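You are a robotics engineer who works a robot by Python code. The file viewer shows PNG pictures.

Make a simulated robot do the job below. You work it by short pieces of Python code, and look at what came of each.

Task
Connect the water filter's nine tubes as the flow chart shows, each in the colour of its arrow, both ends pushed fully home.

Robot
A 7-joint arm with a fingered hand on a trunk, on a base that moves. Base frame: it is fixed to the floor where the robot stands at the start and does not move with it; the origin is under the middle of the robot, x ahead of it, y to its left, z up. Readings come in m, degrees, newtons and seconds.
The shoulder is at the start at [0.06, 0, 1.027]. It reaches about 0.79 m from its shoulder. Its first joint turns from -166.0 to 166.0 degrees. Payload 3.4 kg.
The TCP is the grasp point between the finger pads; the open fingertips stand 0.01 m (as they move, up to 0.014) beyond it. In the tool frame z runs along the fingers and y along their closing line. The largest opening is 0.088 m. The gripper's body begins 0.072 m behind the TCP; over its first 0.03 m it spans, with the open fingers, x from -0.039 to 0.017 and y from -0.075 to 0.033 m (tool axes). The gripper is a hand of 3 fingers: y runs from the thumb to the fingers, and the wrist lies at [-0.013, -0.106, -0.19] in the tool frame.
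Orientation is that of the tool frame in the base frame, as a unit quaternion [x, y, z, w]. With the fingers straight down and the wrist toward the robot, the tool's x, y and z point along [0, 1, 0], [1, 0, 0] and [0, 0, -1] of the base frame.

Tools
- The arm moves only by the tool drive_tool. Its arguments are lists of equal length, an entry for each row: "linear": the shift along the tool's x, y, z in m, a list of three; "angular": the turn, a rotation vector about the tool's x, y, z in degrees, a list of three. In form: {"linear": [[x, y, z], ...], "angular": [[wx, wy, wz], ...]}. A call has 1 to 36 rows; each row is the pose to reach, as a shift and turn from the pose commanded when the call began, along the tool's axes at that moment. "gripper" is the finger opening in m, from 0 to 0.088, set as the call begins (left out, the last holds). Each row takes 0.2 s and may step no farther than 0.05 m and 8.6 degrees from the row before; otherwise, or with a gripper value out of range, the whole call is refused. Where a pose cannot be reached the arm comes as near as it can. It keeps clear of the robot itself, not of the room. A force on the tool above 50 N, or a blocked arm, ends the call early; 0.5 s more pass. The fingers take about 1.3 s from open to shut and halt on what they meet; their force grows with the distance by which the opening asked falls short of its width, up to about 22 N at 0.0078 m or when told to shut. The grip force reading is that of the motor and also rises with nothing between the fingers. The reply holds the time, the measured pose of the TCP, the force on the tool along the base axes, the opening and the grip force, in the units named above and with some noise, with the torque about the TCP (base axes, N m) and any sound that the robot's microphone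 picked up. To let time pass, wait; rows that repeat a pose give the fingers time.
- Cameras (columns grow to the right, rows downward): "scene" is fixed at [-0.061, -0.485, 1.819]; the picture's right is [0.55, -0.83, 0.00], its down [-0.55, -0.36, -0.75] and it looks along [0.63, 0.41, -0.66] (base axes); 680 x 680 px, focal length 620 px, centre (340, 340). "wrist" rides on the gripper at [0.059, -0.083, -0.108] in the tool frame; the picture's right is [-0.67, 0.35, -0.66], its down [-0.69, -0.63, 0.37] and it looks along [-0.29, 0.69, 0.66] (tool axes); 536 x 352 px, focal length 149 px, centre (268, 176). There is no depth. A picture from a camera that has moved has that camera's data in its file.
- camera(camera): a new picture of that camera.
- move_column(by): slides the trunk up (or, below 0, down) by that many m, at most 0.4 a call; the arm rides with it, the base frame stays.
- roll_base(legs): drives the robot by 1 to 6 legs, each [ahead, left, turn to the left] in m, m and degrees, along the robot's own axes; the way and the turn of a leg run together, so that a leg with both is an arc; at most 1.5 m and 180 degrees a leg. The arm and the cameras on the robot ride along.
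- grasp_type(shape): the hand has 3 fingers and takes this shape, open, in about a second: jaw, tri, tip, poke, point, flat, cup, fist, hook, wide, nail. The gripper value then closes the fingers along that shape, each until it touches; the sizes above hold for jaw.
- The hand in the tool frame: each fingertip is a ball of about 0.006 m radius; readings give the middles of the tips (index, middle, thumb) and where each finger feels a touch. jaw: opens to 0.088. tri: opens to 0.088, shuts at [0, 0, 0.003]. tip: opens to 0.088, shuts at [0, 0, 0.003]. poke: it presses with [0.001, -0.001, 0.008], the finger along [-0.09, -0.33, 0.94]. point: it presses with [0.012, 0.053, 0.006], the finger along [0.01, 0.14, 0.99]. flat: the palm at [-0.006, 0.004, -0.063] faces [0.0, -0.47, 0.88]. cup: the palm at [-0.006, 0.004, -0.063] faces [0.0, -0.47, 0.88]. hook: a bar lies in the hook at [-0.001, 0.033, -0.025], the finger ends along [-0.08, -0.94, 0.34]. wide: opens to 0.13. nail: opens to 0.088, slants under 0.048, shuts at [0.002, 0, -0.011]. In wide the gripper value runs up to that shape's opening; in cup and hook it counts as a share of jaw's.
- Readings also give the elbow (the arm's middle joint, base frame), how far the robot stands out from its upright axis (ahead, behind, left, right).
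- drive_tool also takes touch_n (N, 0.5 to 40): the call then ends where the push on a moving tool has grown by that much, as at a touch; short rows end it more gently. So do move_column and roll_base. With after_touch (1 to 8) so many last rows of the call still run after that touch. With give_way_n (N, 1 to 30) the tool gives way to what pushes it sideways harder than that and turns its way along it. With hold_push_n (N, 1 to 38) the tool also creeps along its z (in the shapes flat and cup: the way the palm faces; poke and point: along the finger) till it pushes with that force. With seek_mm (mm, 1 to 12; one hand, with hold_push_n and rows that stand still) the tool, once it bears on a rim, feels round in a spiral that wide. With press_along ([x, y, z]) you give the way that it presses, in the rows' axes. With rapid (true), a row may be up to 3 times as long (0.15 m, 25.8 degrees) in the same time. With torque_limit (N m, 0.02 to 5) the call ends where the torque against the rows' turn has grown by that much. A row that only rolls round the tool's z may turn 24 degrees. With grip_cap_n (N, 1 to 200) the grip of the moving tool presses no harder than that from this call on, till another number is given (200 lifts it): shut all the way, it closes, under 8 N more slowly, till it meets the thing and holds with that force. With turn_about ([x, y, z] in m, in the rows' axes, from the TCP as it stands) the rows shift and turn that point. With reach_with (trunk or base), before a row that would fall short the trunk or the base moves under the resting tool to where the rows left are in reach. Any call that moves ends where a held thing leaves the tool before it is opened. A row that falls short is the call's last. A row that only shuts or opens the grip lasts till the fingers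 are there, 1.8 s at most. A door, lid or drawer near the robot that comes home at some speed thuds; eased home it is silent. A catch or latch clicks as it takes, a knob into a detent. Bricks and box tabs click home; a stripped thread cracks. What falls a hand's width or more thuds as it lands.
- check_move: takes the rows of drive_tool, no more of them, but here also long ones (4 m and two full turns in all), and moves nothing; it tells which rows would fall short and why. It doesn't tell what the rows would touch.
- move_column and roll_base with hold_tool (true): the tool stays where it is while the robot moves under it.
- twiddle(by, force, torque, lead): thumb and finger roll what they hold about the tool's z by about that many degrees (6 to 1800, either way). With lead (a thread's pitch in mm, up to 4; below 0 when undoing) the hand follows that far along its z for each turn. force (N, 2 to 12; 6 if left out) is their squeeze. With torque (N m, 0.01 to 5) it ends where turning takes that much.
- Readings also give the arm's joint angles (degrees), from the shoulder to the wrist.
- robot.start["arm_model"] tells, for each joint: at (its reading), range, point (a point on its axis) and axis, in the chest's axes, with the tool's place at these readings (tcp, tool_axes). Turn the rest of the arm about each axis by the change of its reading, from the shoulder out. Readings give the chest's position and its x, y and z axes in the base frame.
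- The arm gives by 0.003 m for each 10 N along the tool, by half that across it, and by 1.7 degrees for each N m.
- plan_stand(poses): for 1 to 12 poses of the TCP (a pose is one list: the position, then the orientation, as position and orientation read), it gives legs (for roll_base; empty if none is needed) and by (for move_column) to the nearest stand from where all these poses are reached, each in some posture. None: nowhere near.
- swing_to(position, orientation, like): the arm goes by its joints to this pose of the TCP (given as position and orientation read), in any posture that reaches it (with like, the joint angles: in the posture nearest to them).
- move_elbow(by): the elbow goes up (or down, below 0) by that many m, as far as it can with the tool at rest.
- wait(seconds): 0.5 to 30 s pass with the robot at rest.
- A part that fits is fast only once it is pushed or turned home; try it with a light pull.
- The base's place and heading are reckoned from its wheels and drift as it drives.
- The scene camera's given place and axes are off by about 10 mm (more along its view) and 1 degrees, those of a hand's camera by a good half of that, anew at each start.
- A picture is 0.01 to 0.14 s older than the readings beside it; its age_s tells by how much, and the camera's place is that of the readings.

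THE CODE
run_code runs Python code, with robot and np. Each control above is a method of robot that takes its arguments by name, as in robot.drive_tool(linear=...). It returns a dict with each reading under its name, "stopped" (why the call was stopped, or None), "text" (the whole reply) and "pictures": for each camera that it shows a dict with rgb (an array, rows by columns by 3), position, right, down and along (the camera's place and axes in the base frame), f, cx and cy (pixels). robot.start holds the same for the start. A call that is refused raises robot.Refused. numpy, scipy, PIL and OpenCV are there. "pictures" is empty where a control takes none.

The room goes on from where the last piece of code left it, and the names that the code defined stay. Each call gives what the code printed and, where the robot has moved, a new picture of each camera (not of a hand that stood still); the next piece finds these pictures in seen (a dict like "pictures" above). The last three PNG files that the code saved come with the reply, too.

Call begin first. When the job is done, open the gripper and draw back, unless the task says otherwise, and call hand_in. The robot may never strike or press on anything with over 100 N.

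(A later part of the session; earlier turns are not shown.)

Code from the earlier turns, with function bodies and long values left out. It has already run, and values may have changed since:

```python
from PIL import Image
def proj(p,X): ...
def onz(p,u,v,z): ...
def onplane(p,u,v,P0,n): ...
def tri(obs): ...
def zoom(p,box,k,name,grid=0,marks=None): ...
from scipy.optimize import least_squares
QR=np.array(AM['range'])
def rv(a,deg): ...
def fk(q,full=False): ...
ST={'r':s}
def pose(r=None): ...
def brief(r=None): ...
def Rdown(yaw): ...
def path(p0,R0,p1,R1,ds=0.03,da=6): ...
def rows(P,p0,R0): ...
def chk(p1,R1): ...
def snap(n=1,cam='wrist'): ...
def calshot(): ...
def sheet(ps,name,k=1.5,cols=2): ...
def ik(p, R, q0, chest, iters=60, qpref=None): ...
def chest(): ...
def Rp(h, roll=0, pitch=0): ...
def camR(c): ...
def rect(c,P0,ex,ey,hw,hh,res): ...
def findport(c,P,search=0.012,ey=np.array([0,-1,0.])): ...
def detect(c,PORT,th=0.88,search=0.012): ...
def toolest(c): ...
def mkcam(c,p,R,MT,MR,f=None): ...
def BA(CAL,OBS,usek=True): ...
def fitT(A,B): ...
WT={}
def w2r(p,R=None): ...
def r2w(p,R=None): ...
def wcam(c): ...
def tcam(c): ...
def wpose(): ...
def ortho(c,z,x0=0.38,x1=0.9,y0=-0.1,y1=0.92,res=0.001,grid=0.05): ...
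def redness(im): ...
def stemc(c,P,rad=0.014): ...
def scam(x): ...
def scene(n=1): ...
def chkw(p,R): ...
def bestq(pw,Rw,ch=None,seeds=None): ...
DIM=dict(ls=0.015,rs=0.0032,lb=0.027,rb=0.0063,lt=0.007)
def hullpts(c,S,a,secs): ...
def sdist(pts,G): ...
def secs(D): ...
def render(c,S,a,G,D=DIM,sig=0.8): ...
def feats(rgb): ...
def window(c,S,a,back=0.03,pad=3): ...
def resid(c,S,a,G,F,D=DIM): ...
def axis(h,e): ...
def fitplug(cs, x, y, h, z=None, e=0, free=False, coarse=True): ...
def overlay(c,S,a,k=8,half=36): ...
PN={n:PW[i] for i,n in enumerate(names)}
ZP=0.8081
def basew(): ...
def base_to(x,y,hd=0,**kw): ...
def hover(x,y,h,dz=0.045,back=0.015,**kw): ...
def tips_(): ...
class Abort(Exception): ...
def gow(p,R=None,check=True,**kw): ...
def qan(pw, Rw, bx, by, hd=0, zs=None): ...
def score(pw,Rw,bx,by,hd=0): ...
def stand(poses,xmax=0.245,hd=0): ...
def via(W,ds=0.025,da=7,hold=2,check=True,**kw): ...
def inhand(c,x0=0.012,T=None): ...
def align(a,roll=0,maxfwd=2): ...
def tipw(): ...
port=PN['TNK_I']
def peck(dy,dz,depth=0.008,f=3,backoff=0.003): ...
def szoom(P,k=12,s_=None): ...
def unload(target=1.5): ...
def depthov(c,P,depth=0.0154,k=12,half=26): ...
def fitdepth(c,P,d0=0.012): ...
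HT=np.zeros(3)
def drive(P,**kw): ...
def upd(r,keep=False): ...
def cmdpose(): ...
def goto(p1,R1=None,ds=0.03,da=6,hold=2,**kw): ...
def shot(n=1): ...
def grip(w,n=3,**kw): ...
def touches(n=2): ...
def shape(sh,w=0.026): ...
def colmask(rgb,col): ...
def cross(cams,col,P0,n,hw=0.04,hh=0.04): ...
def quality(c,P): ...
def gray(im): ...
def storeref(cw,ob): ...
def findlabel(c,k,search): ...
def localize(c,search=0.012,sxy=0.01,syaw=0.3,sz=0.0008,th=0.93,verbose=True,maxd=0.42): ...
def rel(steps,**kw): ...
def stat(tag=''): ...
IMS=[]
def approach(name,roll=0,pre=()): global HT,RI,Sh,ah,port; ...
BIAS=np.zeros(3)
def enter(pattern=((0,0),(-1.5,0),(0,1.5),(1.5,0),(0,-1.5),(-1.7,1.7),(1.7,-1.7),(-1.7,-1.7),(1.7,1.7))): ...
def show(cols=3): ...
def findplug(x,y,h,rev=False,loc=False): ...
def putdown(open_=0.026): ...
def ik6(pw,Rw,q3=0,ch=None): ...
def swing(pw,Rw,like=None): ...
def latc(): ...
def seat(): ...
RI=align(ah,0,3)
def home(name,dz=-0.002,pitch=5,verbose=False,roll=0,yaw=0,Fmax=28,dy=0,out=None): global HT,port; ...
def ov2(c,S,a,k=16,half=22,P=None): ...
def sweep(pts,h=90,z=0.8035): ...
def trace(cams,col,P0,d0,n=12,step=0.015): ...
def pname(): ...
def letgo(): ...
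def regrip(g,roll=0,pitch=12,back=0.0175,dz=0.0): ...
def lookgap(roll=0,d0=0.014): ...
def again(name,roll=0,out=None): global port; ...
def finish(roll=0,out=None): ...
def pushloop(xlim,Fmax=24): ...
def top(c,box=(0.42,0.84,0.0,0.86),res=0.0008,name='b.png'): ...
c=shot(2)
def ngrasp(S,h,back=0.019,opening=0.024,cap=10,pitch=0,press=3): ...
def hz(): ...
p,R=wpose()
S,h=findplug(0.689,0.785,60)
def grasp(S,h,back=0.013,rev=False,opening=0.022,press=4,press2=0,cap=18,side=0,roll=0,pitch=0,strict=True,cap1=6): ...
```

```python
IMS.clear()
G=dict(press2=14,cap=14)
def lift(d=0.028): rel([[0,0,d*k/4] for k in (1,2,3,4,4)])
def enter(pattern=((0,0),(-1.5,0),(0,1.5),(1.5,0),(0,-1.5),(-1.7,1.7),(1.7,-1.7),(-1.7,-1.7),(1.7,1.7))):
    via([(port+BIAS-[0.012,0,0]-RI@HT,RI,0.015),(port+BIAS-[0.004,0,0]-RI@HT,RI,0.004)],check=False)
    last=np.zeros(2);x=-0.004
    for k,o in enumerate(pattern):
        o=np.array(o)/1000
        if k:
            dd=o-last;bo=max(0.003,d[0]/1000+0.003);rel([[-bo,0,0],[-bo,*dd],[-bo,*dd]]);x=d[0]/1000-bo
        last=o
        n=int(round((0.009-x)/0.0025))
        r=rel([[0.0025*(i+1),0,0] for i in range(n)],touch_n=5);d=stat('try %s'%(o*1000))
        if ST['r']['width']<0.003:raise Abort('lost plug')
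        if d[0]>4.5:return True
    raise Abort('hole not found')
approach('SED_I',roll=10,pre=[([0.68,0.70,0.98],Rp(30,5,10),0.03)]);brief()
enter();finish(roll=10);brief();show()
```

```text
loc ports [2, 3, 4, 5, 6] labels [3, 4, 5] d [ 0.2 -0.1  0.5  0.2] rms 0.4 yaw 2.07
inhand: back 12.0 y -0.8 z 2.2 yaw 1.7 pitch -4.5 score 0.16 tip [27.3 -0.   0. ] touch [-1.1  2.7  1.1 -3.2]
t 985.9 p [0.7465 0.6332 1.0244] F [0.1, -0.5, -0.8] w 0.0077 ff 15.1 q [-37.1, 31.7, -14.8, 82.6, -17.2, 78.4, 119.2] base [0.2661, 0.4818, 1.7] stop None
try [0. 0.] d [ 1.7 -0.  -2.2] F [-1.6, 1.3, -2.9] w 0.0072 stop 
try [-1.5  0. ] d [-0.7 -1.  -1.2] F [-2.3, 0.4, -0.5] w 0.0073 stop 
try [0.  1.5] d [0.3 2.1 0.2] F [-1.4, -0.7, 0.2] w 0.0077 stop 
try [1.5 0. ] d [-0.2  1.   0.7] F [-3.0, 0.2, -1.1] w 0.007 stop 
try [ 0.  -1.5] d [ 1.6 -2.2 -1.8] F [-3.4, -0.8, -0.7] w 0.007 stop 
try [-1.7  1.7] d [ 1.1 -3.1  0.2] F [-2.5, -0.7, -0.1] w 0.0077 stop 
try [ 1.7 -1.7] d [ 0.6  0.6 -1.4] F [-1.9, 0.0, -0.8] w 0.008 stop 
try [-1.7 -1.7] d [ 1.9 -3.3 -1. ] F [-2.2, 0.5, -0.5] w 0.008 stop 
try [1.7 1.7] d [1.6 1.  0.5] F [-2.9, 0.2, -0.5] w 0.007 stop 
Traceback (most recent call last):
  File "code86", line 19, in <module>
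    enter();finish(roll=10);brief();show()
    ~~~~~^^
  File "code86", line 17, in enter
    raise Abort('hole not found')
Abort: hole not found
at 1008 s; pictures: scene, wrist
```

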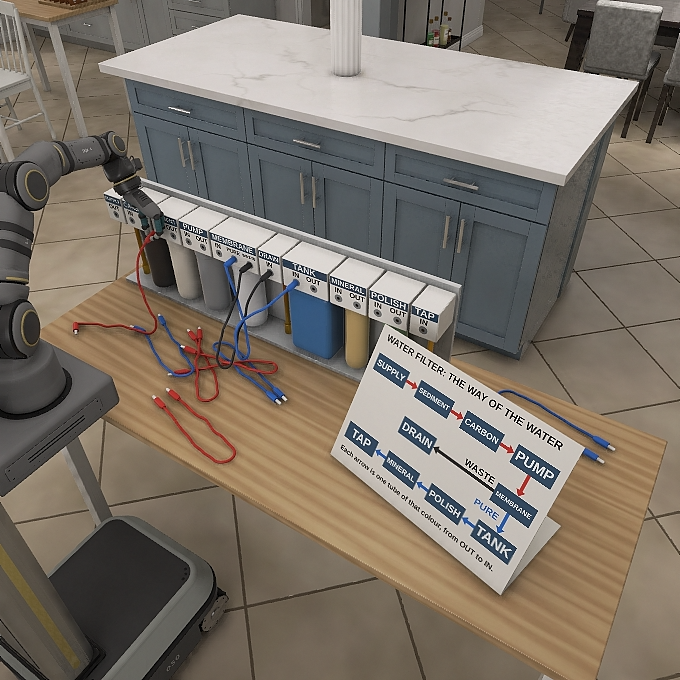

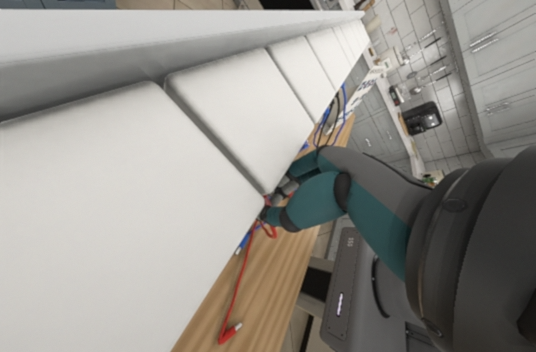

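```python
IMS.append(szoom(port))
rel([[-0.005,0,0],[-0.02,0,0],[-0.04,0,0],[-0.04,0,0]]);c=snap();T=touches(1)
Sh,ah,im=inhand(c,T=T);IMS.append(im);print(T);show()
```

```text
inhand: back 12.9 y -0.2 z 3.5 yaw 5.1 pitch -23.1 score 0.24 tip [25.9  2.1 -7.6] touch [-0.1  3.2  4.6 -6.5]
[[ 6.3   7.2   3.  ]
 [-7.    5.05  4.5 ]
 [-0.05 -6.35  3.05]]
at 1009 s; pictures: scene, wrist, a.png
```

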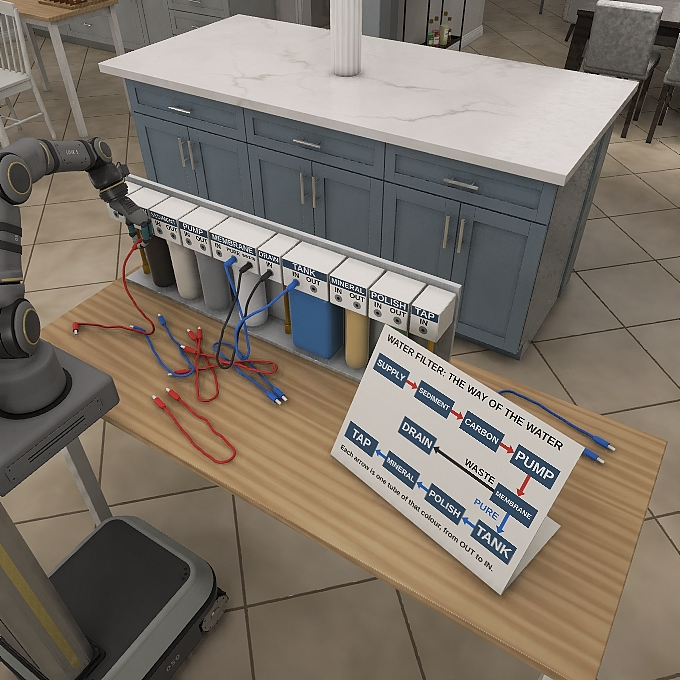

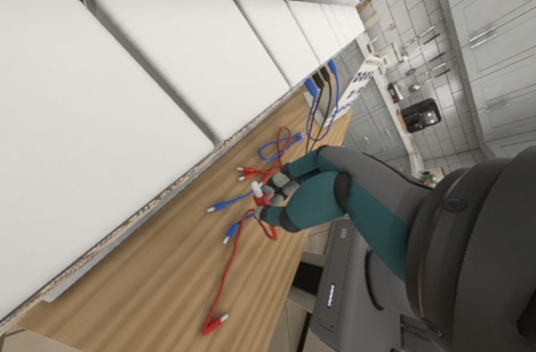

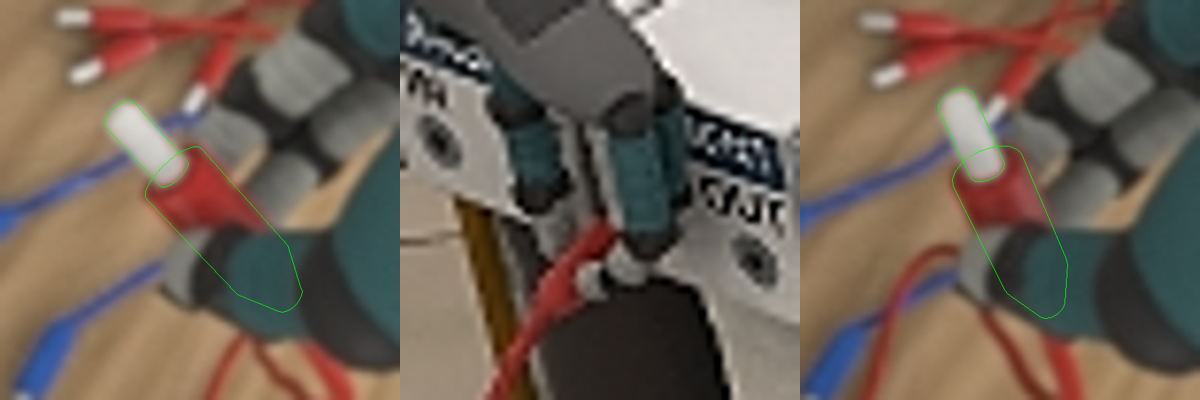

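```python
def measure():
    global HT,Sh,ah,RI
    c=snap();T=touches(1)
    if T is None:raise Abort('not held by three fingers')
    Sh,ah,im=inhand(c,T=T);IMS.append(im);HT=Sh+ah*DIM['ls'];RI=align(ah,ROLL,3)
    if np.degrees(np.arccos(ah[0]))>14:raise Abort('plug tilted in hand')
def approach(name,roll=0,pre=()):
    global port,ROLL
    port=PN[name];ROLL=roll
    via(list(pre)+[([0.725,port[1],1.025],Rp(0,roll,10),0.03)],da=8);c=snap()
    x=localize(c)
    if x is None:raise Abort('no localization')
    via([([0.768,port[1],1.025],Rp(0,roll))]);measure()
def enter(tries=3,drop=0.0005):
    for k in range(tries):
        if k:
            via([([0.768,port[1],1.025],Rp(0,ROLL),0.02)],check=False);measure()
        A=port+[0,0,-drop]-RI@HT;p0,R0=cmdpose()
        P=[w2r(A+[x,0,0],RI) for x in (-0.020,-0.012,-0.007,-0.004,-0.002,0,0.002,0.004,0.006,0.009)]
        drive(P,touch_n=4.5);d=stat('try')
        for j in range(4):
            if ST['r']['width']<0.003:raise Abort('lost plug')
            if d[0]>5:return True
            f=np.array(ST['r'].get('mean force') or ST['r']['wrist_force'])
            if f[0]<-6.5 or (j>0 and np.abs(f[1:]).max()<0.8 and f[0]<-4.5):break
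            lat=np.clip(f[1:]*0.0005,-0.0012,0.0012)*(np.abs(f[1:])>0.6);st=0.0012 if f[0]<-3 else 0.002
            rel([[st,*lat]]*3);d=stat('  on')
        if d[0]>5:return True
    raise Abort('hole not found')
via([([0.70,0.70,0.93],Rp(20,0,-5),0.03),([0.69,0.74,0.828],Rp(30,0,-15),0.03)],hold=1);gow([0.69,0.74,0.81],ds=0.003,touch_n=1.5,hold=0,check=False);grip(0.03,3)
gow([0.68,0.735,0.87],Rp(30))
S,h=findplug(0.70,0.747,35);show()
```

```text
plug [0.6947 0.7537 0.8081] 64.9 0.61
at 1018 s; pictures: scene, wrist, a.png
```

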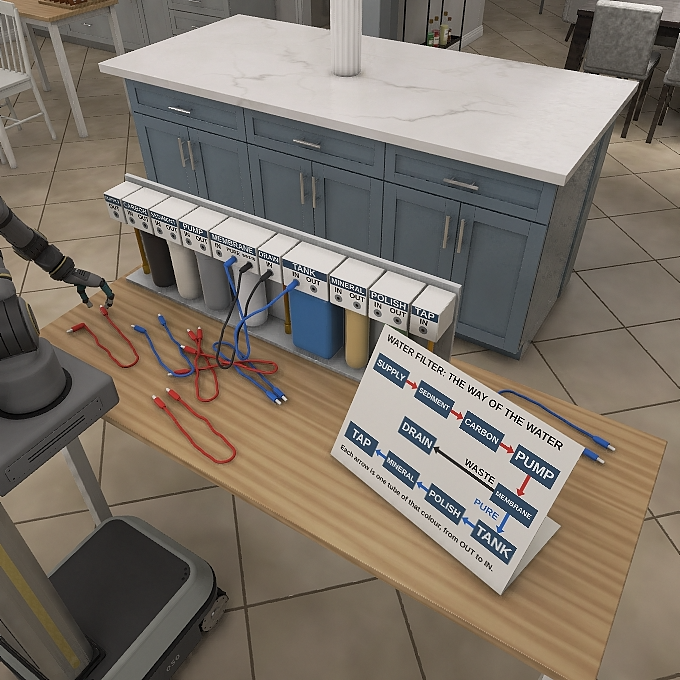

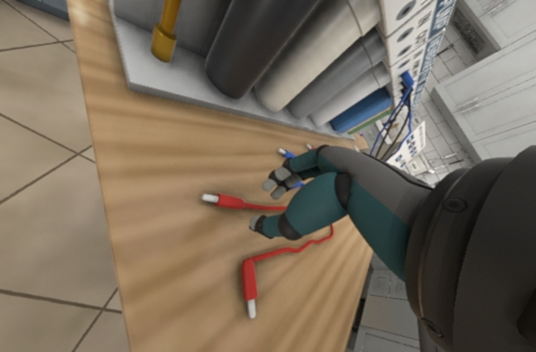

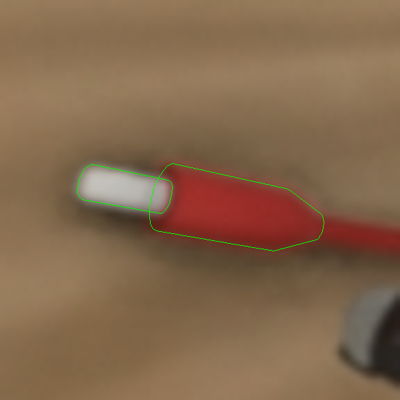

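```python
G=dict(press2=14,cap=17,pitch=2,back=0.0135)
S,h=findplug(S[0],S[1],h);IMS.pop()
grasp(S,h,**G);lift()
approach('SED_I',roll=10,pre=[([0.69,0.68,0.96],Rp(30,5,15),0.035)])
enter();finish(roll=10);brief();show()
```

```text
plug [0.6945 0.7547 0.8081] 64.7 0.7
dz -0.0 -> 0.4 Fz 14 shut 0.0087 17.4 [[7.4, 7.0, 4.0], [-8.1, 5.7, 2.9], [0.5, -11.1, 5.5]]
loc ports [2, 3, 4, 5, 6] labels [2, 3, 4, 5] d [ 0.9  0.7 -0.1 -0. ] rms 0.43 yaw 2.06
inhand: back 11.1 y -1.1 z 2.5 yaw -0.4 pitch -0.2 score 0.15 tip [26.5 -1.3  2.4] touch [-1.2  2.8 -0.6  0.2]
try d [-0.7 -2.1  0.1] F [-2.7, 0.2, -1.4] w 0.0078 stop 
  on d [-0.9 -2.1 -2.1] F [-6.4, -1.4, -0.9] w 0.0078  
  on d [-0.7 -2.2 -1.9] F [-7.6, -1.8, -0.3] w 0.0078  
inhand: back 12.1 y -1.1 z 2.8 yaw -0.4 pitch -5.9 score 0.18 tip [27.4 -1.3 -0. ] touch [-1.2  3.1 -0.8 -2.3]
try d [-1.1 -0.5 -1.3] F [-2.0, -1.4, -0.2] w 0.0076 stop 
  on d [ 0.3 -0.4 -1.7] F [-6.6, -1.3, -1.5] w 0.0076  
  on d [ 1.4  0.1 -2.3] F [-6.5, -0.3, -1.5] w 0.0086  
  on d [ 1.7 -1.4 -1.2] F [-7.1, -0.9, -1.2] w 0.0086  
inhand: back 12.7 y -1.4 z 2.9 yaw 1.7 pitch -12.4 score 0.29 tip [27.5 -0.6 -3.1] touch [-1.4  2.6  1.5 -3.3]
try d [ 1.  -0.3 -0.8] F [-1.9, -0.6, -1.0] w 0.0074 stop 
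  on d [ 2.  -1.4 -1.8] F [-3.8, -1.2, -1.8] w 0.0065  
  on d [ 4.1 -2.4 -3.7] F [-5.7, -1.5, -2.0] w 0.007  
  on d [ 3.8 -3.8 -3.5] F [-7.7, -0.3, -1.9] w 0.007  
Traceback (most recent call last):
  File "code89", line 6, in <module>
    enter();finish(roll=10);brief();show()
    ~~~~~^^
  File "code88", line 30, in enter
    raise Abort('hole not found')
Abort: hole not found
at 1053 s; pictures: scene, wrist
```

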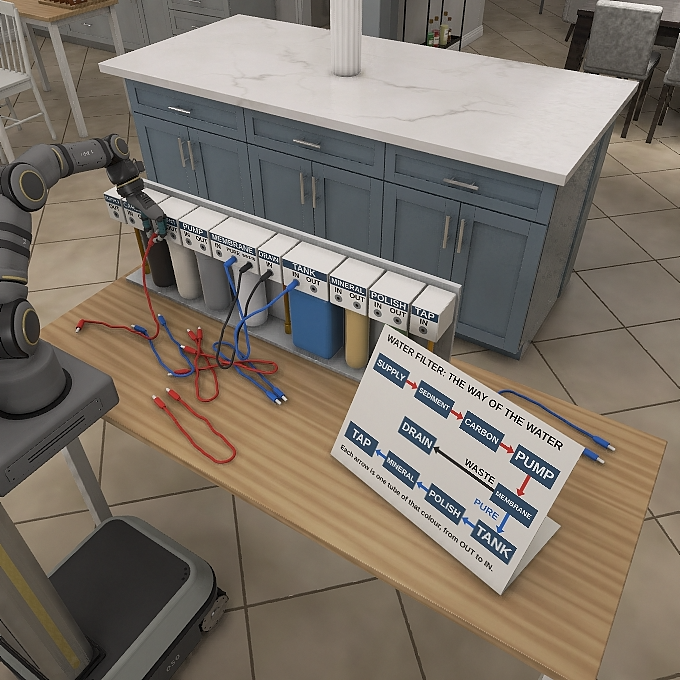

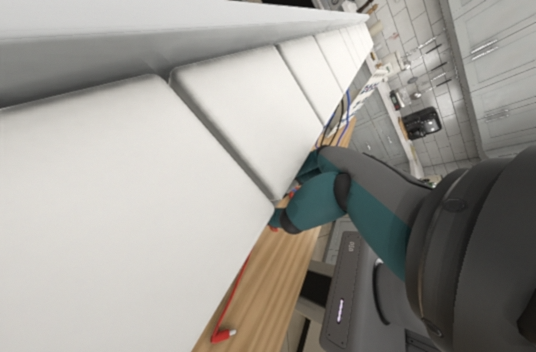

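```python
sc=scene(4);tips_();print(WT,ST['r']['wrist_force'],ST['r']['ft_torque'])
p,R=wpose()
IMS.append(ov2(sc,port-[0.011,0,0],np.array([1.,0,0]),12,20));IMS.append(np.array(zoom(snap(),(230,160,310,240),5,None)));show()
```

```text
tips [[8.3, 8.0, 3.5], [-7.2, 9.3, 3.3], [-2.2, -10.5, 1.0]] touch [[0.0067, 0.0052, 0.0039], [-0.0059, 0.006, 0.0045], [-0.0009, -0.0087, 0.0025]]
{'yaw': np.float64(2.0613877578564033), 't': array([ 0.0139, -0.0073,  0.0007])} [-7.7, -0.3, -1.9] [-0.03, -0.01, 0.05]
at 1053 s; pictures: a.png
```

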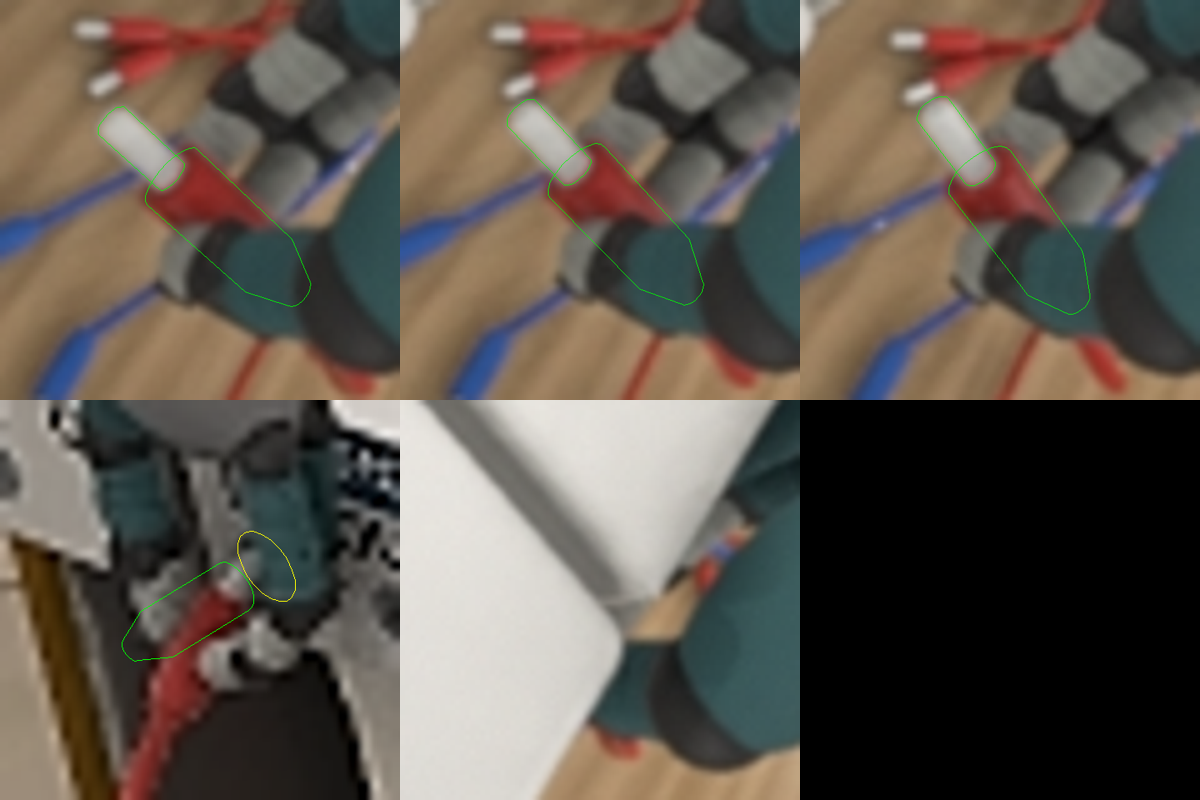

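```python
for i in range(5):
    f=ST['r']['wrist_force'];dx=-0.0008 if f[0]<-7 else (0.0008 if f[0]>-4 else 0)
    rel([[dx/2,0,0.0013],[dx,0,0.0026],[dx,0,0.0026]]);stat();print('   TCP',((wpose()[0]-port)*1000).round(1))
sc=scene(2);IMS.append(ov2(sc,port-[0.011,0,0],np.array([1.,0,0]),12,20));tips_();show()
```

```text
d [ 2.8 -1.9 -1.8] F [-7.8, -1.2, -3.6] w 0.007  
   TCP [-24.8  -3.7  -3.5]
 d [ 2.  -2.9  0.5] F [-8.2, -1.0, -3.9] w 0.007  
   TCP [-25.5  -4.7  -1.2]
 d [ 1.8 -1.   2.2] F [-9.2, -1.2, -4.7] w 0.0059  
   TCP [-25.7  -2.7   0.6]
 d [ 1.  -1.4  6.5] F [-6.2, 0.3, -1.4] w 0.0059  
   TCP [-26.6  -3.2   4.8]
 d [ 0.8 -0.9  8.2] F [-6.6, 0.0, -2.0] w 0.0059  
   TCP [-26.7  -2.7   6.5]
tips [[9.6, 7.8, 3.8], [-7.0, 8.3, 2.7], [2.3, -11.6, 2.8]] touch [[0.0089, 0.0049, 0.003], [-0.0047, 0.0055, 0.0071], [0.0022, -0.0077, 0.0024]]
at 1058 s; pictures: scene, wrist, a.png
```

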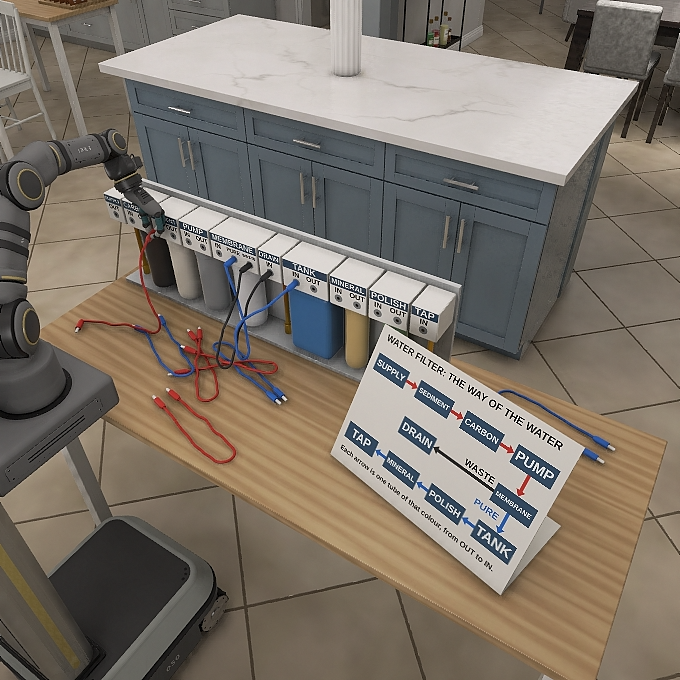

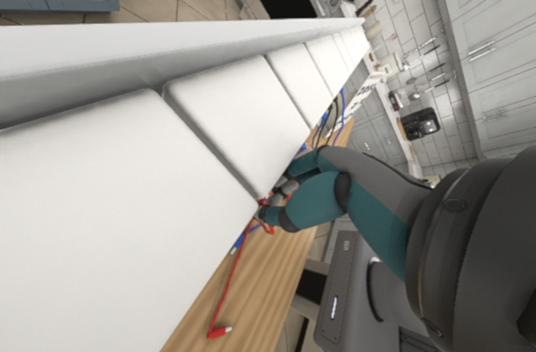

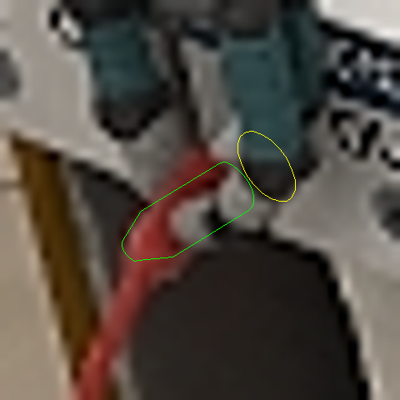

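```python
rel([[-0.01,0,0],[-0.04,0,-0.01]],grip_cap_n=11)
via([([0.70,0.68,0.93],Rp(20,0,0),0.04),([0.69,0.74,0.83],Rp(35,0,-15),0.04)],hold=1,check=False,da=8);brief();grip(0.03,3)
gow([0.68,0.735,0.88],Rp(30))
NEW=[]
for P,R in (([0.705,0.615,1.025],Rp(0,0,0)),([0.725,0.615,1.025],Rp(0,10,10)),([0.70,0.68,1.0],Rp(20,20,25)),([0.72,0.56,0.98],Rp(30,0,35)),([0.72,0.74,1.02],Rp(40,20,10)),([0.73,0.68,1.0],Rp(90,15,0)),([0.70,0.60,1.02],Rp(10,35,0)),([0.74,0.66,1.0],Rp(70,-10,15)),([0.725,0.615,1.025],Rp(0,10,10))):
    try:gow(P,R)
    except Abort as e:print(str(e)[:100]);continue
    c=shot(2);NEW.append(c);W_=dict(WT);x=localize(c,verbose=False);print(np.round(w2r(port)*1000,1),round(WT['yaw'],2),((cmdpose()[0]-toolest(c)[0])*1000).round(1));WT.update(W_)
```

```text
t 1060.9 p [0.6753 0.7608 0.8324] F [0.2, 0.3, 0.6] w 0.0079 ff 10.4 q [-56.5, 62.9, -12.8, 71.5, -22.5, 70.2, 110.0] base [0.2661, 0.4818, 1.7] stop None
[ 815.5  636.8 1022.5] 1.99 [ 1.3 -0.6 -1.3]
[ 815.8  637.3 1023. ] 1.93 [ 0.1 -0.4 -0.5]
[ 815.2  637.5 1022.9] 1.96 [-0.2 -1.1  0.4]
[ 814.2  637.6 1022.5] 1.98 [ 0.7 -0.8  1.5]
[ 815.   636.5 1023.1] 2.04 [-0.7  0.6  0.9]
[ 815.4  636.  1022.5] 1.99 [ 0.9  0.5 -0.6]
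[ 816.   636.4 1023.5] 1.97 [-0.  -0.7 -0.3]
[ 815.3  636.6 1022.6] 1.99 [ 0.5 -0.5 -0.2]
[ 815.4  637.  1022.7] 1.93 [ 0.3 -0.9 -0.3]
at 1090 s; pictures: scene, wrist
```

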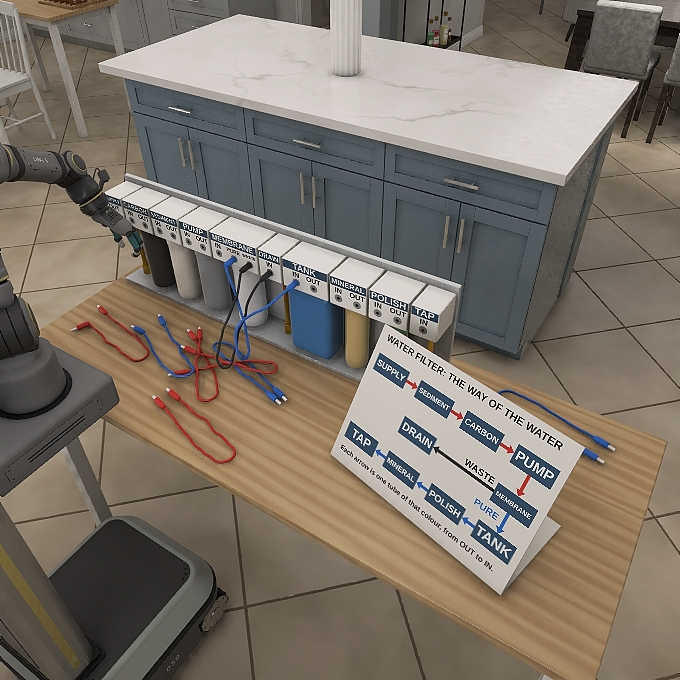

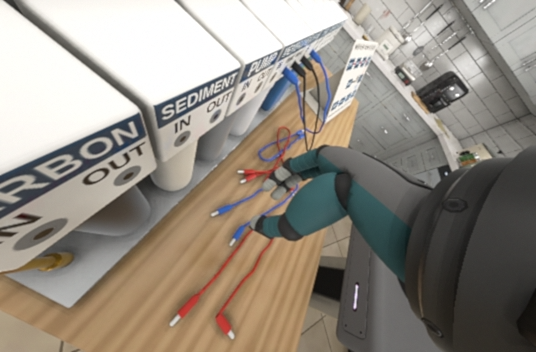

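```python
WT['yaw']=1.98;WT['t']=np.array([0.8153,0.6368,1.0228])-rv([0,0,1],1.98)@PN['SED_I']
def inhand(c,x0=0.014,T=None,init=None,quiet=False):
    ct=tcam(c)
    if T is None:
        t=ST['r'].get('touch');T=np.array(t)*1000 if t and all(x is not None for x in t) else np.array([[7,5.5,2.5],[-8,5.5,2.5],[0,-8,2.5]])
    y0=((T[0,1]+T[1,1])/2+T[2,1])/2;z0=T[:,2].mean()-0.3
    dx=T[0,0]-T[1,0];yaw0=0.4*np.degrees((T[0,1]-T[1,1])/dx)-0.3;p0=np.degrees((T[0,2]-T[1,2])/dx)
    def mk(w):
        a=axis(w[3],w[4]);return np.array([0,w[1],w[2]])/1000+a*w[0]/1000,a
    v=np.array([x0*1000,y0,z0,yaw0,-2] if init is None else init,float)
    for pad in (5,2.6):
        W=window(ct,*mk(v),back=0.003,pad=pad)
        so=least_squares(lambda w:np.r_[resid(ct,*mk(w),*W)/40,(w[1]-y0)/0.4,(w[2]-z0)/0.7,(w[3]-yaw0)/1.0,(w[4]-p0)/6],v,loss='soft_l1',max_nfev=8,xtol=1e-3);v=so.x
    sc=np.mean(so.fun**2)/np.var(W[1],axis=0).sum()*1600*3
    S,a=mk(v);ST['ih']=v
    if not quiet:print('t',ST['r']['time'],'inhand: back %.1f y %.1f z %.1f yaw %.1f pitch %.1f'%tuple(v),'score %.2f'%sc,'tip',((S+a*DIM['ls'])*1000).round(1))
    return S,a,(ct,S,a)
def show(cols=3):
    if IMS:sheet([np.array(Image.fromarray(overlay(*i) if isinstance(i,tuple) else i).resize((400,400))) for i in IMS],'a.png',1,min(cols,len(IMS)));IMS.clear()
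HIST=[]
def measure(nt=1):
    global HT,Sh,ah,RI,RATE
    t=ST['r']['time'];T=touches(nt);c=snap()
    if T is None:raise Abort('not held by three fingers')
    Sh,ah,im=inhand(c,T=T,init=ST.get('ih') if HIST else None);IMS.append(im);HT=Sh+ah*DIM['ls'];RI=align(ah,ROLL,3)
    HIST.append((ST['r']['time'],0.78*HT[1]-0.62*HT[2]))
    RATE=np.clip((HIST[-1][1]-HIST[-2][1])/0.62/(HIST[-1][0]-HIST[-2][0]),0,0.0005) if len(HIST)>1 else 0.0002
    if np.degrees(np.arccos(ah[0]))>14:raise Abort('plug tilted in hand')
def approach(name,roll=0,pre=()):
    global port,ROLL
    port=PN[name];ROLL=roll;HIST.clear()
    via(list(pre)+[([0.725,port[1],1.025],Rp(0,roll,10),0.03)],da=8);c=snap()
    x=localize(c,sxy=SXY[0])
    if x is None:raise Abort('no localization')
    S_,a_,_=inhand(c);t_=S_+a_*DIM['ls'];HIST.append((ST['r']['time'],0.78*t_[1]-0.62*t_[2]))
    via([([0.768,port[1],1.025],Rp(0,roll))]);measure()
SXY=[0.01]
def pushrows(steps,n):
    R=wpose()[1];l=[list(map(float,R.T@np.array(d))) for d in steps]
    return upd(robot.drive_tool(linear=l,angular=[[0,0,0]]*len(l),hold_push_n=n,press_along=list(map(float,R.T@np.array([1.,0,0])))))
def enter(tries=2,drop=0.0007,dy=-0.001):
    for k in range(tries):
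        if k:
            via([([0.768,port[1],1.025],Rp(0,ROLL),0.02)],check=False);measure()
        A=port+[0,dy,-drop-RATE*2.5]-RI@HT;print('rate',round(RATE*1000,2))
        P=[w2r(A+[x,0,0],RI) for x in (-0.020,-0.012,-0.007,-0.004,-0.002,0,0.002,0.004,0.006,0.009)]
        drive(P,touch_n=4);d=stat('t %.1f try'%ST['r']['time'])
        for j in range(4):
            if ST['r']['width']<0.003:raise Abort('lost plug')
            if d[0]>4.5:return True
            f=np.array(ST['r'].get('mean force') or ST['r']['wrist_force'])
            if d[0]>2.2:lat=np.clip(f[1:]*0.0005,-0.001,0.001);n=6
            else:lat=np.array([0.0003,0.0013]);n=4
            pushrows([[0,*lat/2],[0,*lat],[0,*lat],[0,*lat]],n);d=stat('  on')
        if d[0]>4.5:return True
    raise Abort('hole not found')
G=dict(press2=14,cap=20,pitch=3,back=0.0155)
gow([0.68,0.72,0.9],Rp(50))
S,h=findplug(0.695,0.754,62)
grasp(S,h,**G);lift();SXY=[0.001]
approach('SED_I',roll=10,pre=[([0.69,0.68,0.96],Rp(30,5,15),0.035)])
enter();show()
```

```text
plug [0.6934 0.759  0.8081] 75.0 0.61
dz 1.9 -> 0.1 Fz 14 shut 0.0085 20.2 [[5.6, 7.6, 5.4], [-6.9, 7.2, 2.6], [1.0, -7.9, 2.7]]
loc ports [2, 3, 4, 5, 6] labels [2, 3, 4, 5] d [-0.1  0.3 -0.2  0.1] rms 0.39 yaw 2.06
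t 1105.2 inhand: back 14.6 y -0.8 z 2.3 yaw -1.6 pitch 3.3 score 0.12 tip [29.9 -1.6  4. ]
t 1107.3 inhand: back 14.4 y -1.0 z 2.1 yaw -2.6 pitch 1.9 score 0.11 tip [29.8 -2.3  3.1]
rate 0.02
t 1110.6 try d [ 7.2 -1.7 -1.6] F [1.6, 1.3, -0.4] w 0.0084 stop
at 1111 s; pictures: scene, wrist, a.png
```

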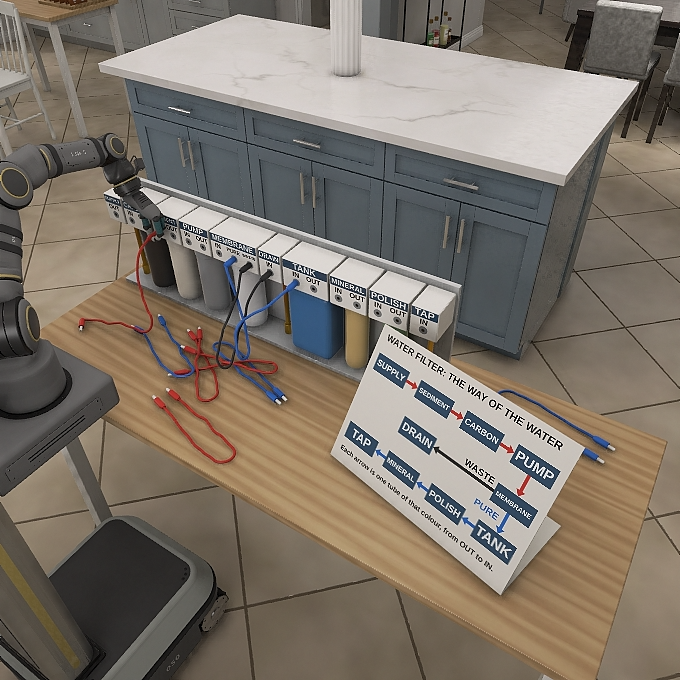

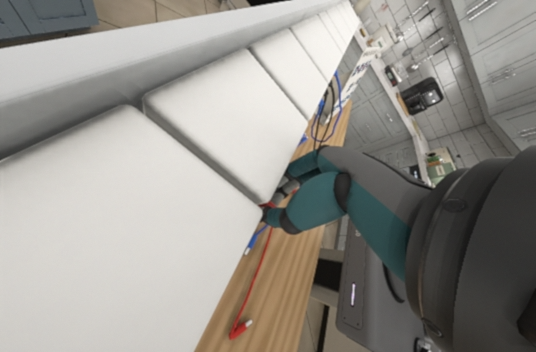

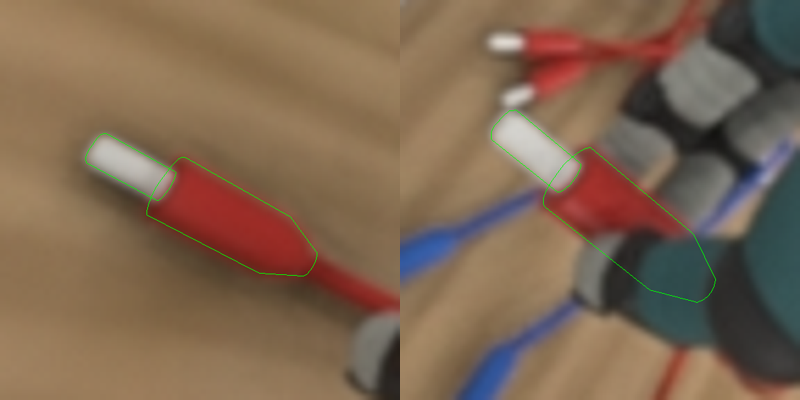

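```python
finish(roll=10);brief()
via([([0.66,0.68,1.04],Rp(40)),([0.64,0.72,0.97],Rp(90))]);c=shot(2);localize(c);top(wcam(c),(0.42,0.84,0.4,0.86));show()
```

```text
-25:[-6, -3, -1] -21:[-6, 1, 2] -19:[-9, 1, 0] -17:[-13, 0, 1]
regrip 0.0068 [-1.2, -0.1, -0.2] [[8.8, 7.7, 3.8], [-6.9, 6.0, 2.0], [0.9, -7.3, 2.0]]
-22:[-7, -1, 0] -20:[-11, -3, 0] -18:[-10, -1, 1]snap -15:[-10, -1, 2] -14:[-15, 2, 0] -12:[-18, -1, 1]
gap mm 0.4  (dy -0.2 dz -0.0)
SED_I ('snap', 0.4)
t 1131.8 p [0.7106 0.6328 1.0895] F [0.0, -0.1, -0.2] w 0.0251 ff 0.1 q [-75.8, 15.2, -49.4, 101.3, -20.7, 69.7, 128.2] base [0.2661, 0.4818, 1.7] stop None
loc ports [0, 1, 2] labels [0, 1, 2] d [ 0.9 -1.4  0.6 -0.1] rms 0.4 yaw 1.95
at 1136 s; pictures: scene, wrist, b.png, a.png
```

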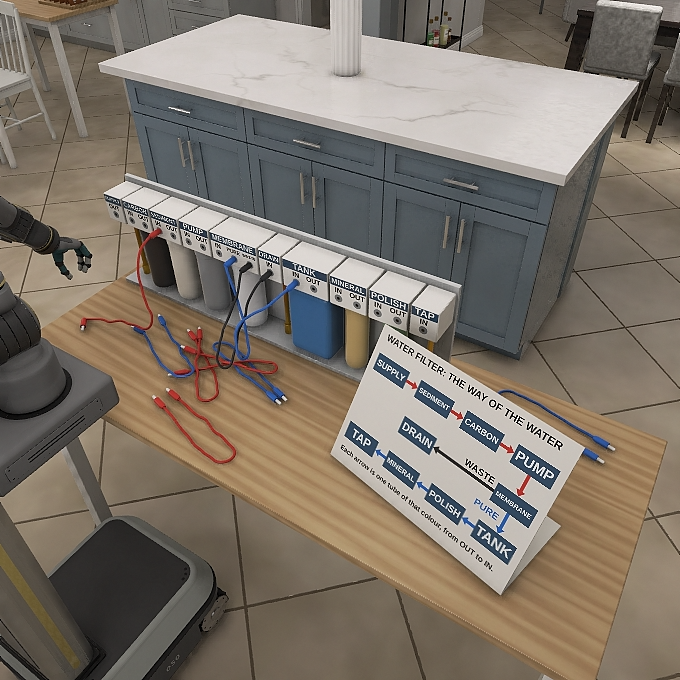

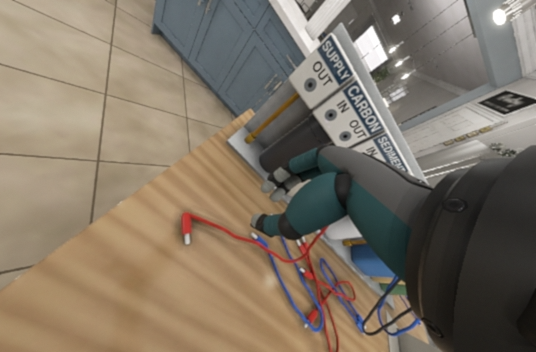

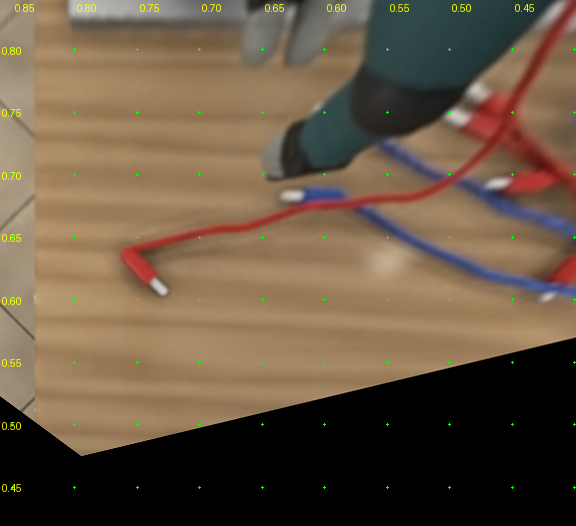

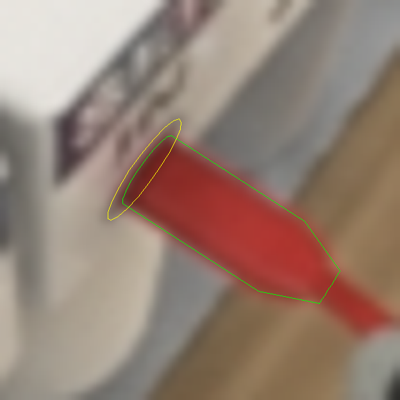

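```python
gow([0.62,0.72,1.0],Rp(120))
base_to(0.305,0.47)
print(ik6(PN['SUP_O']-[0.012,0,0],Rp(0,29)),ik6([0.626,0.749,0.81],Rp(225)))
swing([0.66,0.74,0.98],Rp(120));localize(shot());brief()
via([([0.63,0.75,0.92],Rp(215))]);brief()
S,h=findplug(0.615,0.738,225);brief();show()
```

```text
base [ 0.305  0.474 -0.151] None
[-34.6202  48.1463   0.      52.7205  -6.686   83.7107 125.4606] [ -31.6629   50.8727    0.       99.9269   48.7596   51.0054 -142.3807]
localize: too few 1
t 1141.6 p [0.6469 0.7537 0.9838] F [0.1, 0.4, -0.1] w 0.0251 ff 0.0 q [-43.8, 4.3, 0.1, 132.3, -49.6, 10.9, 60.2] base [0.3005, 0.4764, 1.8] stop None
t 1145.6 p [0.6158 0.7637 0.9218] F [0.3, 0.1, -0.1] w 0.0251 ff 0.0 q [20.8, 53.5, 63.7, 108.8, -13.2, 44.3, -84.2] base [0.3005, 0.4764, 1.8] stop None
plug [0.6167 0.7381 0.8081] 222.8 1.11
t 1147.2 p [0.6272 0.7763 0.849 ] F [0.3, 0.5, 1.1] w 0.0251 ff 0.0 q [10.4, 66.7, 55.7, 96.8, -19.8, 47.8, -92.8] base [0.3005, 0.4764, 1.8] stop None
at 1147 s; pictures: scene, wrist, a.png
```

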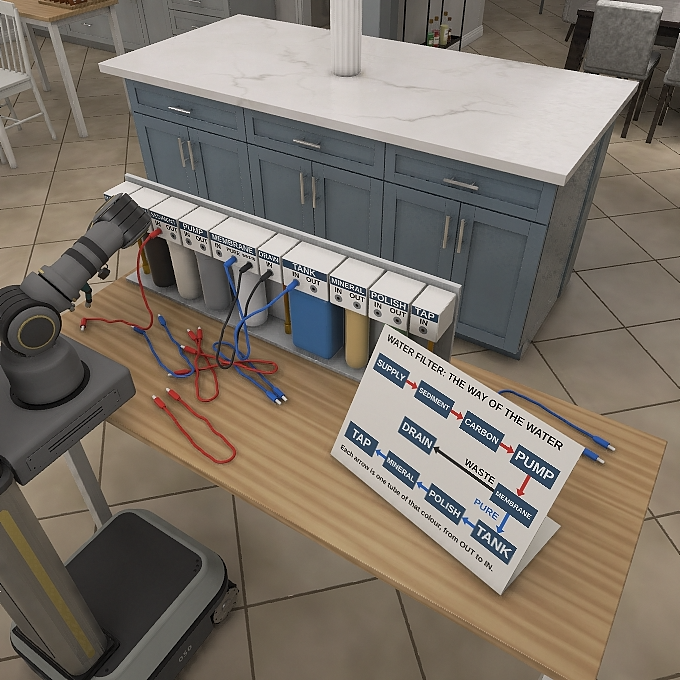

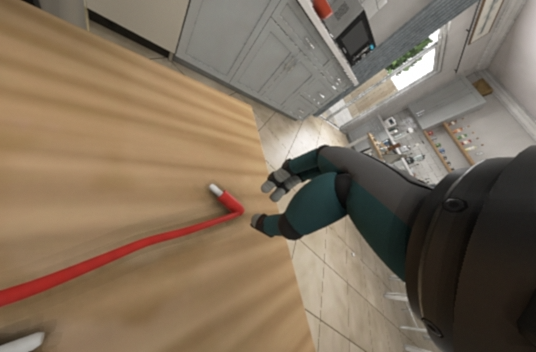

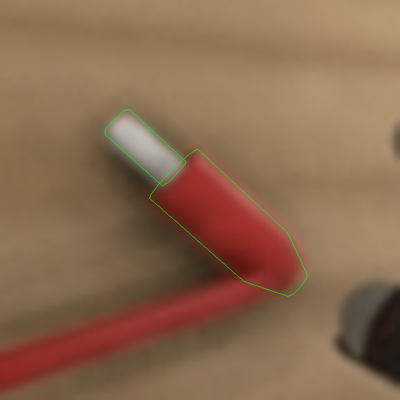

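```python
SXY=[0.01]
pre=[([0.63,0.76,0.91],Rp(160,0,5),0.035),([0.69,0.76,0.98],Rp(70,10,10),0.035)]
p0,R0=pose();P=[];p,R=p0,R0
for w in pre+[([0.725,0.77,1.025],Rp(0,29,10)),([0.81,0.77,1.025],Rp(0,29,0))]:
    p1,R1=w2r(w[0],w[1]);P+=path(p,R,p1,R1,0.05,12);p,R=p1,R1
l,a=rows(P,p0,R0);t=robot.check_move(linear=l,angular=a)['text'];print(t[:300]);assert t.startswith('every')
grasp(S,h,side=0.004,**G);lift()
approach('SUP_O',roll=29,pre=pre);brief()
enter();show()
```

```text
would fall short: row 17, 18, 19, 20, 21, 22 (row 17: joint 6, 7 at its end (1 is at the shoulder); short by 0.003 m and 49.0 degrees; another posture of the arm reaches the last pose; with reach_with the robot looks for a place from which the rows are in reach)
fingertips at the last pose, as now b
Traceback (most recent call last):
  File "code96", line 7, in <module>
    l,a=rows(P,p0,R0);t=robot.check_move(linear=l,angular=a)['text'];print(t[:300]);assert t.startswith('every')
                                                                                           ~~~~~~~~~~~~^^^^^^^^^
AssertionError
at 1147 s; pictures: scene, wrist
```

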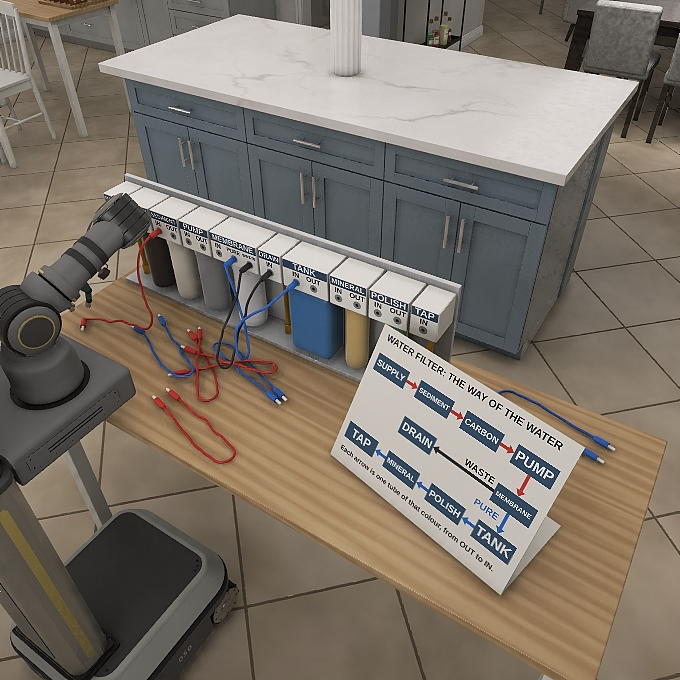

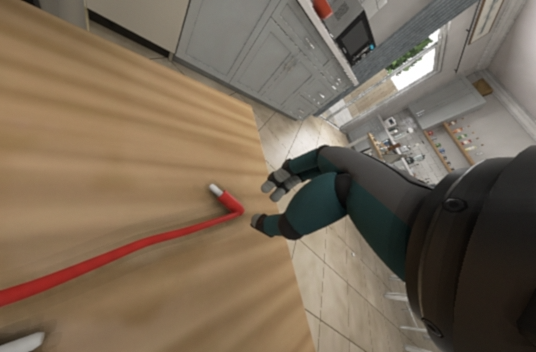

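```python
import inspect,sys
names=[k for k,v in globals().items() if callable(v) and getattr(v,'__module__',None) in (None,'__main__',globals().get('__name__')) and not k.startswith('_')]
print(names)
brief()
```

```text
['ray', 'proj', 'onz', 'onplane', 'tri', 'zoom', 'rv', 'fk', 'upd', 'pose', 'brief', 'Rdown', 'path', 'rows', 'drive', 'goto', 'chk', 'snap', 'calshot', 'sheet', 'ik', 'chest', 'Rp', 'camR', 'rect', 'findport', 'detect', 'toolest', 'mkcam', 'BA', 'fitT', 'w2r', 'r2w', 'wcam', 'tcam', 'wpose', 'ortho', 'redness', 'stemc', 'scam', 'scene', 'gow', 'chkw', 'bestq', 'swing', 'erf', 'hullpts', 'sdist', 'secs', 'render', 'feats', 'window', 'resid', 'axis', 'fitplug', 'overlay', 'localize', 'basew', 'base_to', 'shot', 'hover', 'tips_', 'grasp', 'inhand', 'grip', 'qan', 'score', 'stand', 'putdown', 'findplug', 'via', 'touches', 'align', 'tipw', 'ov2', 'rel', 'peck', 'stat', 'szoom', 'unload', 'depthov', 'fitdepth', 'cmdpose', 'shape', 'colmask', 'cross', 'quality', 'gray', 'storeref', 'findlabel', 'approach', 'enter', 'seat', 'home', 'show', 'ik6', 'latc', 'sweep', 'trace', 'pname', 'pushloop', 'letgo', 'regrip', 'lookgap', 'finish', 'again', 'top', 'ngrasp', 'hz', 'lift', 'measure', 'pushrows']
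t 1147.2 p [0.6272 0.7763 0.849 ] F [0.3, 0.5, 1.1] w 0.0251 ff 0.0 q [10.4, 66.7, 55.7, 96.8, -19.8, 47.8, -92.8] base [0.3005, 0.4764, 1.8] stop None
at 1147 s; pictures: none, as the robot has not moved
```

```python
print(QR, DIM, HT, RATE)
from PIL import Image
c=robot.camera(camera='scene')['pictures']['scene']
Image.fromarray(c['rgb']).resize((1360,1360),Image.LANCZOS).save('a.png')
```

```text
[[-164.  164.]
 [ -84.  118.]
 [-147.  147.]
 [   2.  147.]
 [-164.  164.]
 [-115.  115.]
 [-172.  172.]] {'ls': 0.0154, 'rs': 0.0032, 'lb': 0.0255, 'rb': 0.0065, 'lt': 0.009} [ 0.0298 -0.0023  0.0031] 1.8589597534620092e-05
at 1147 s; pictures: a.png
```

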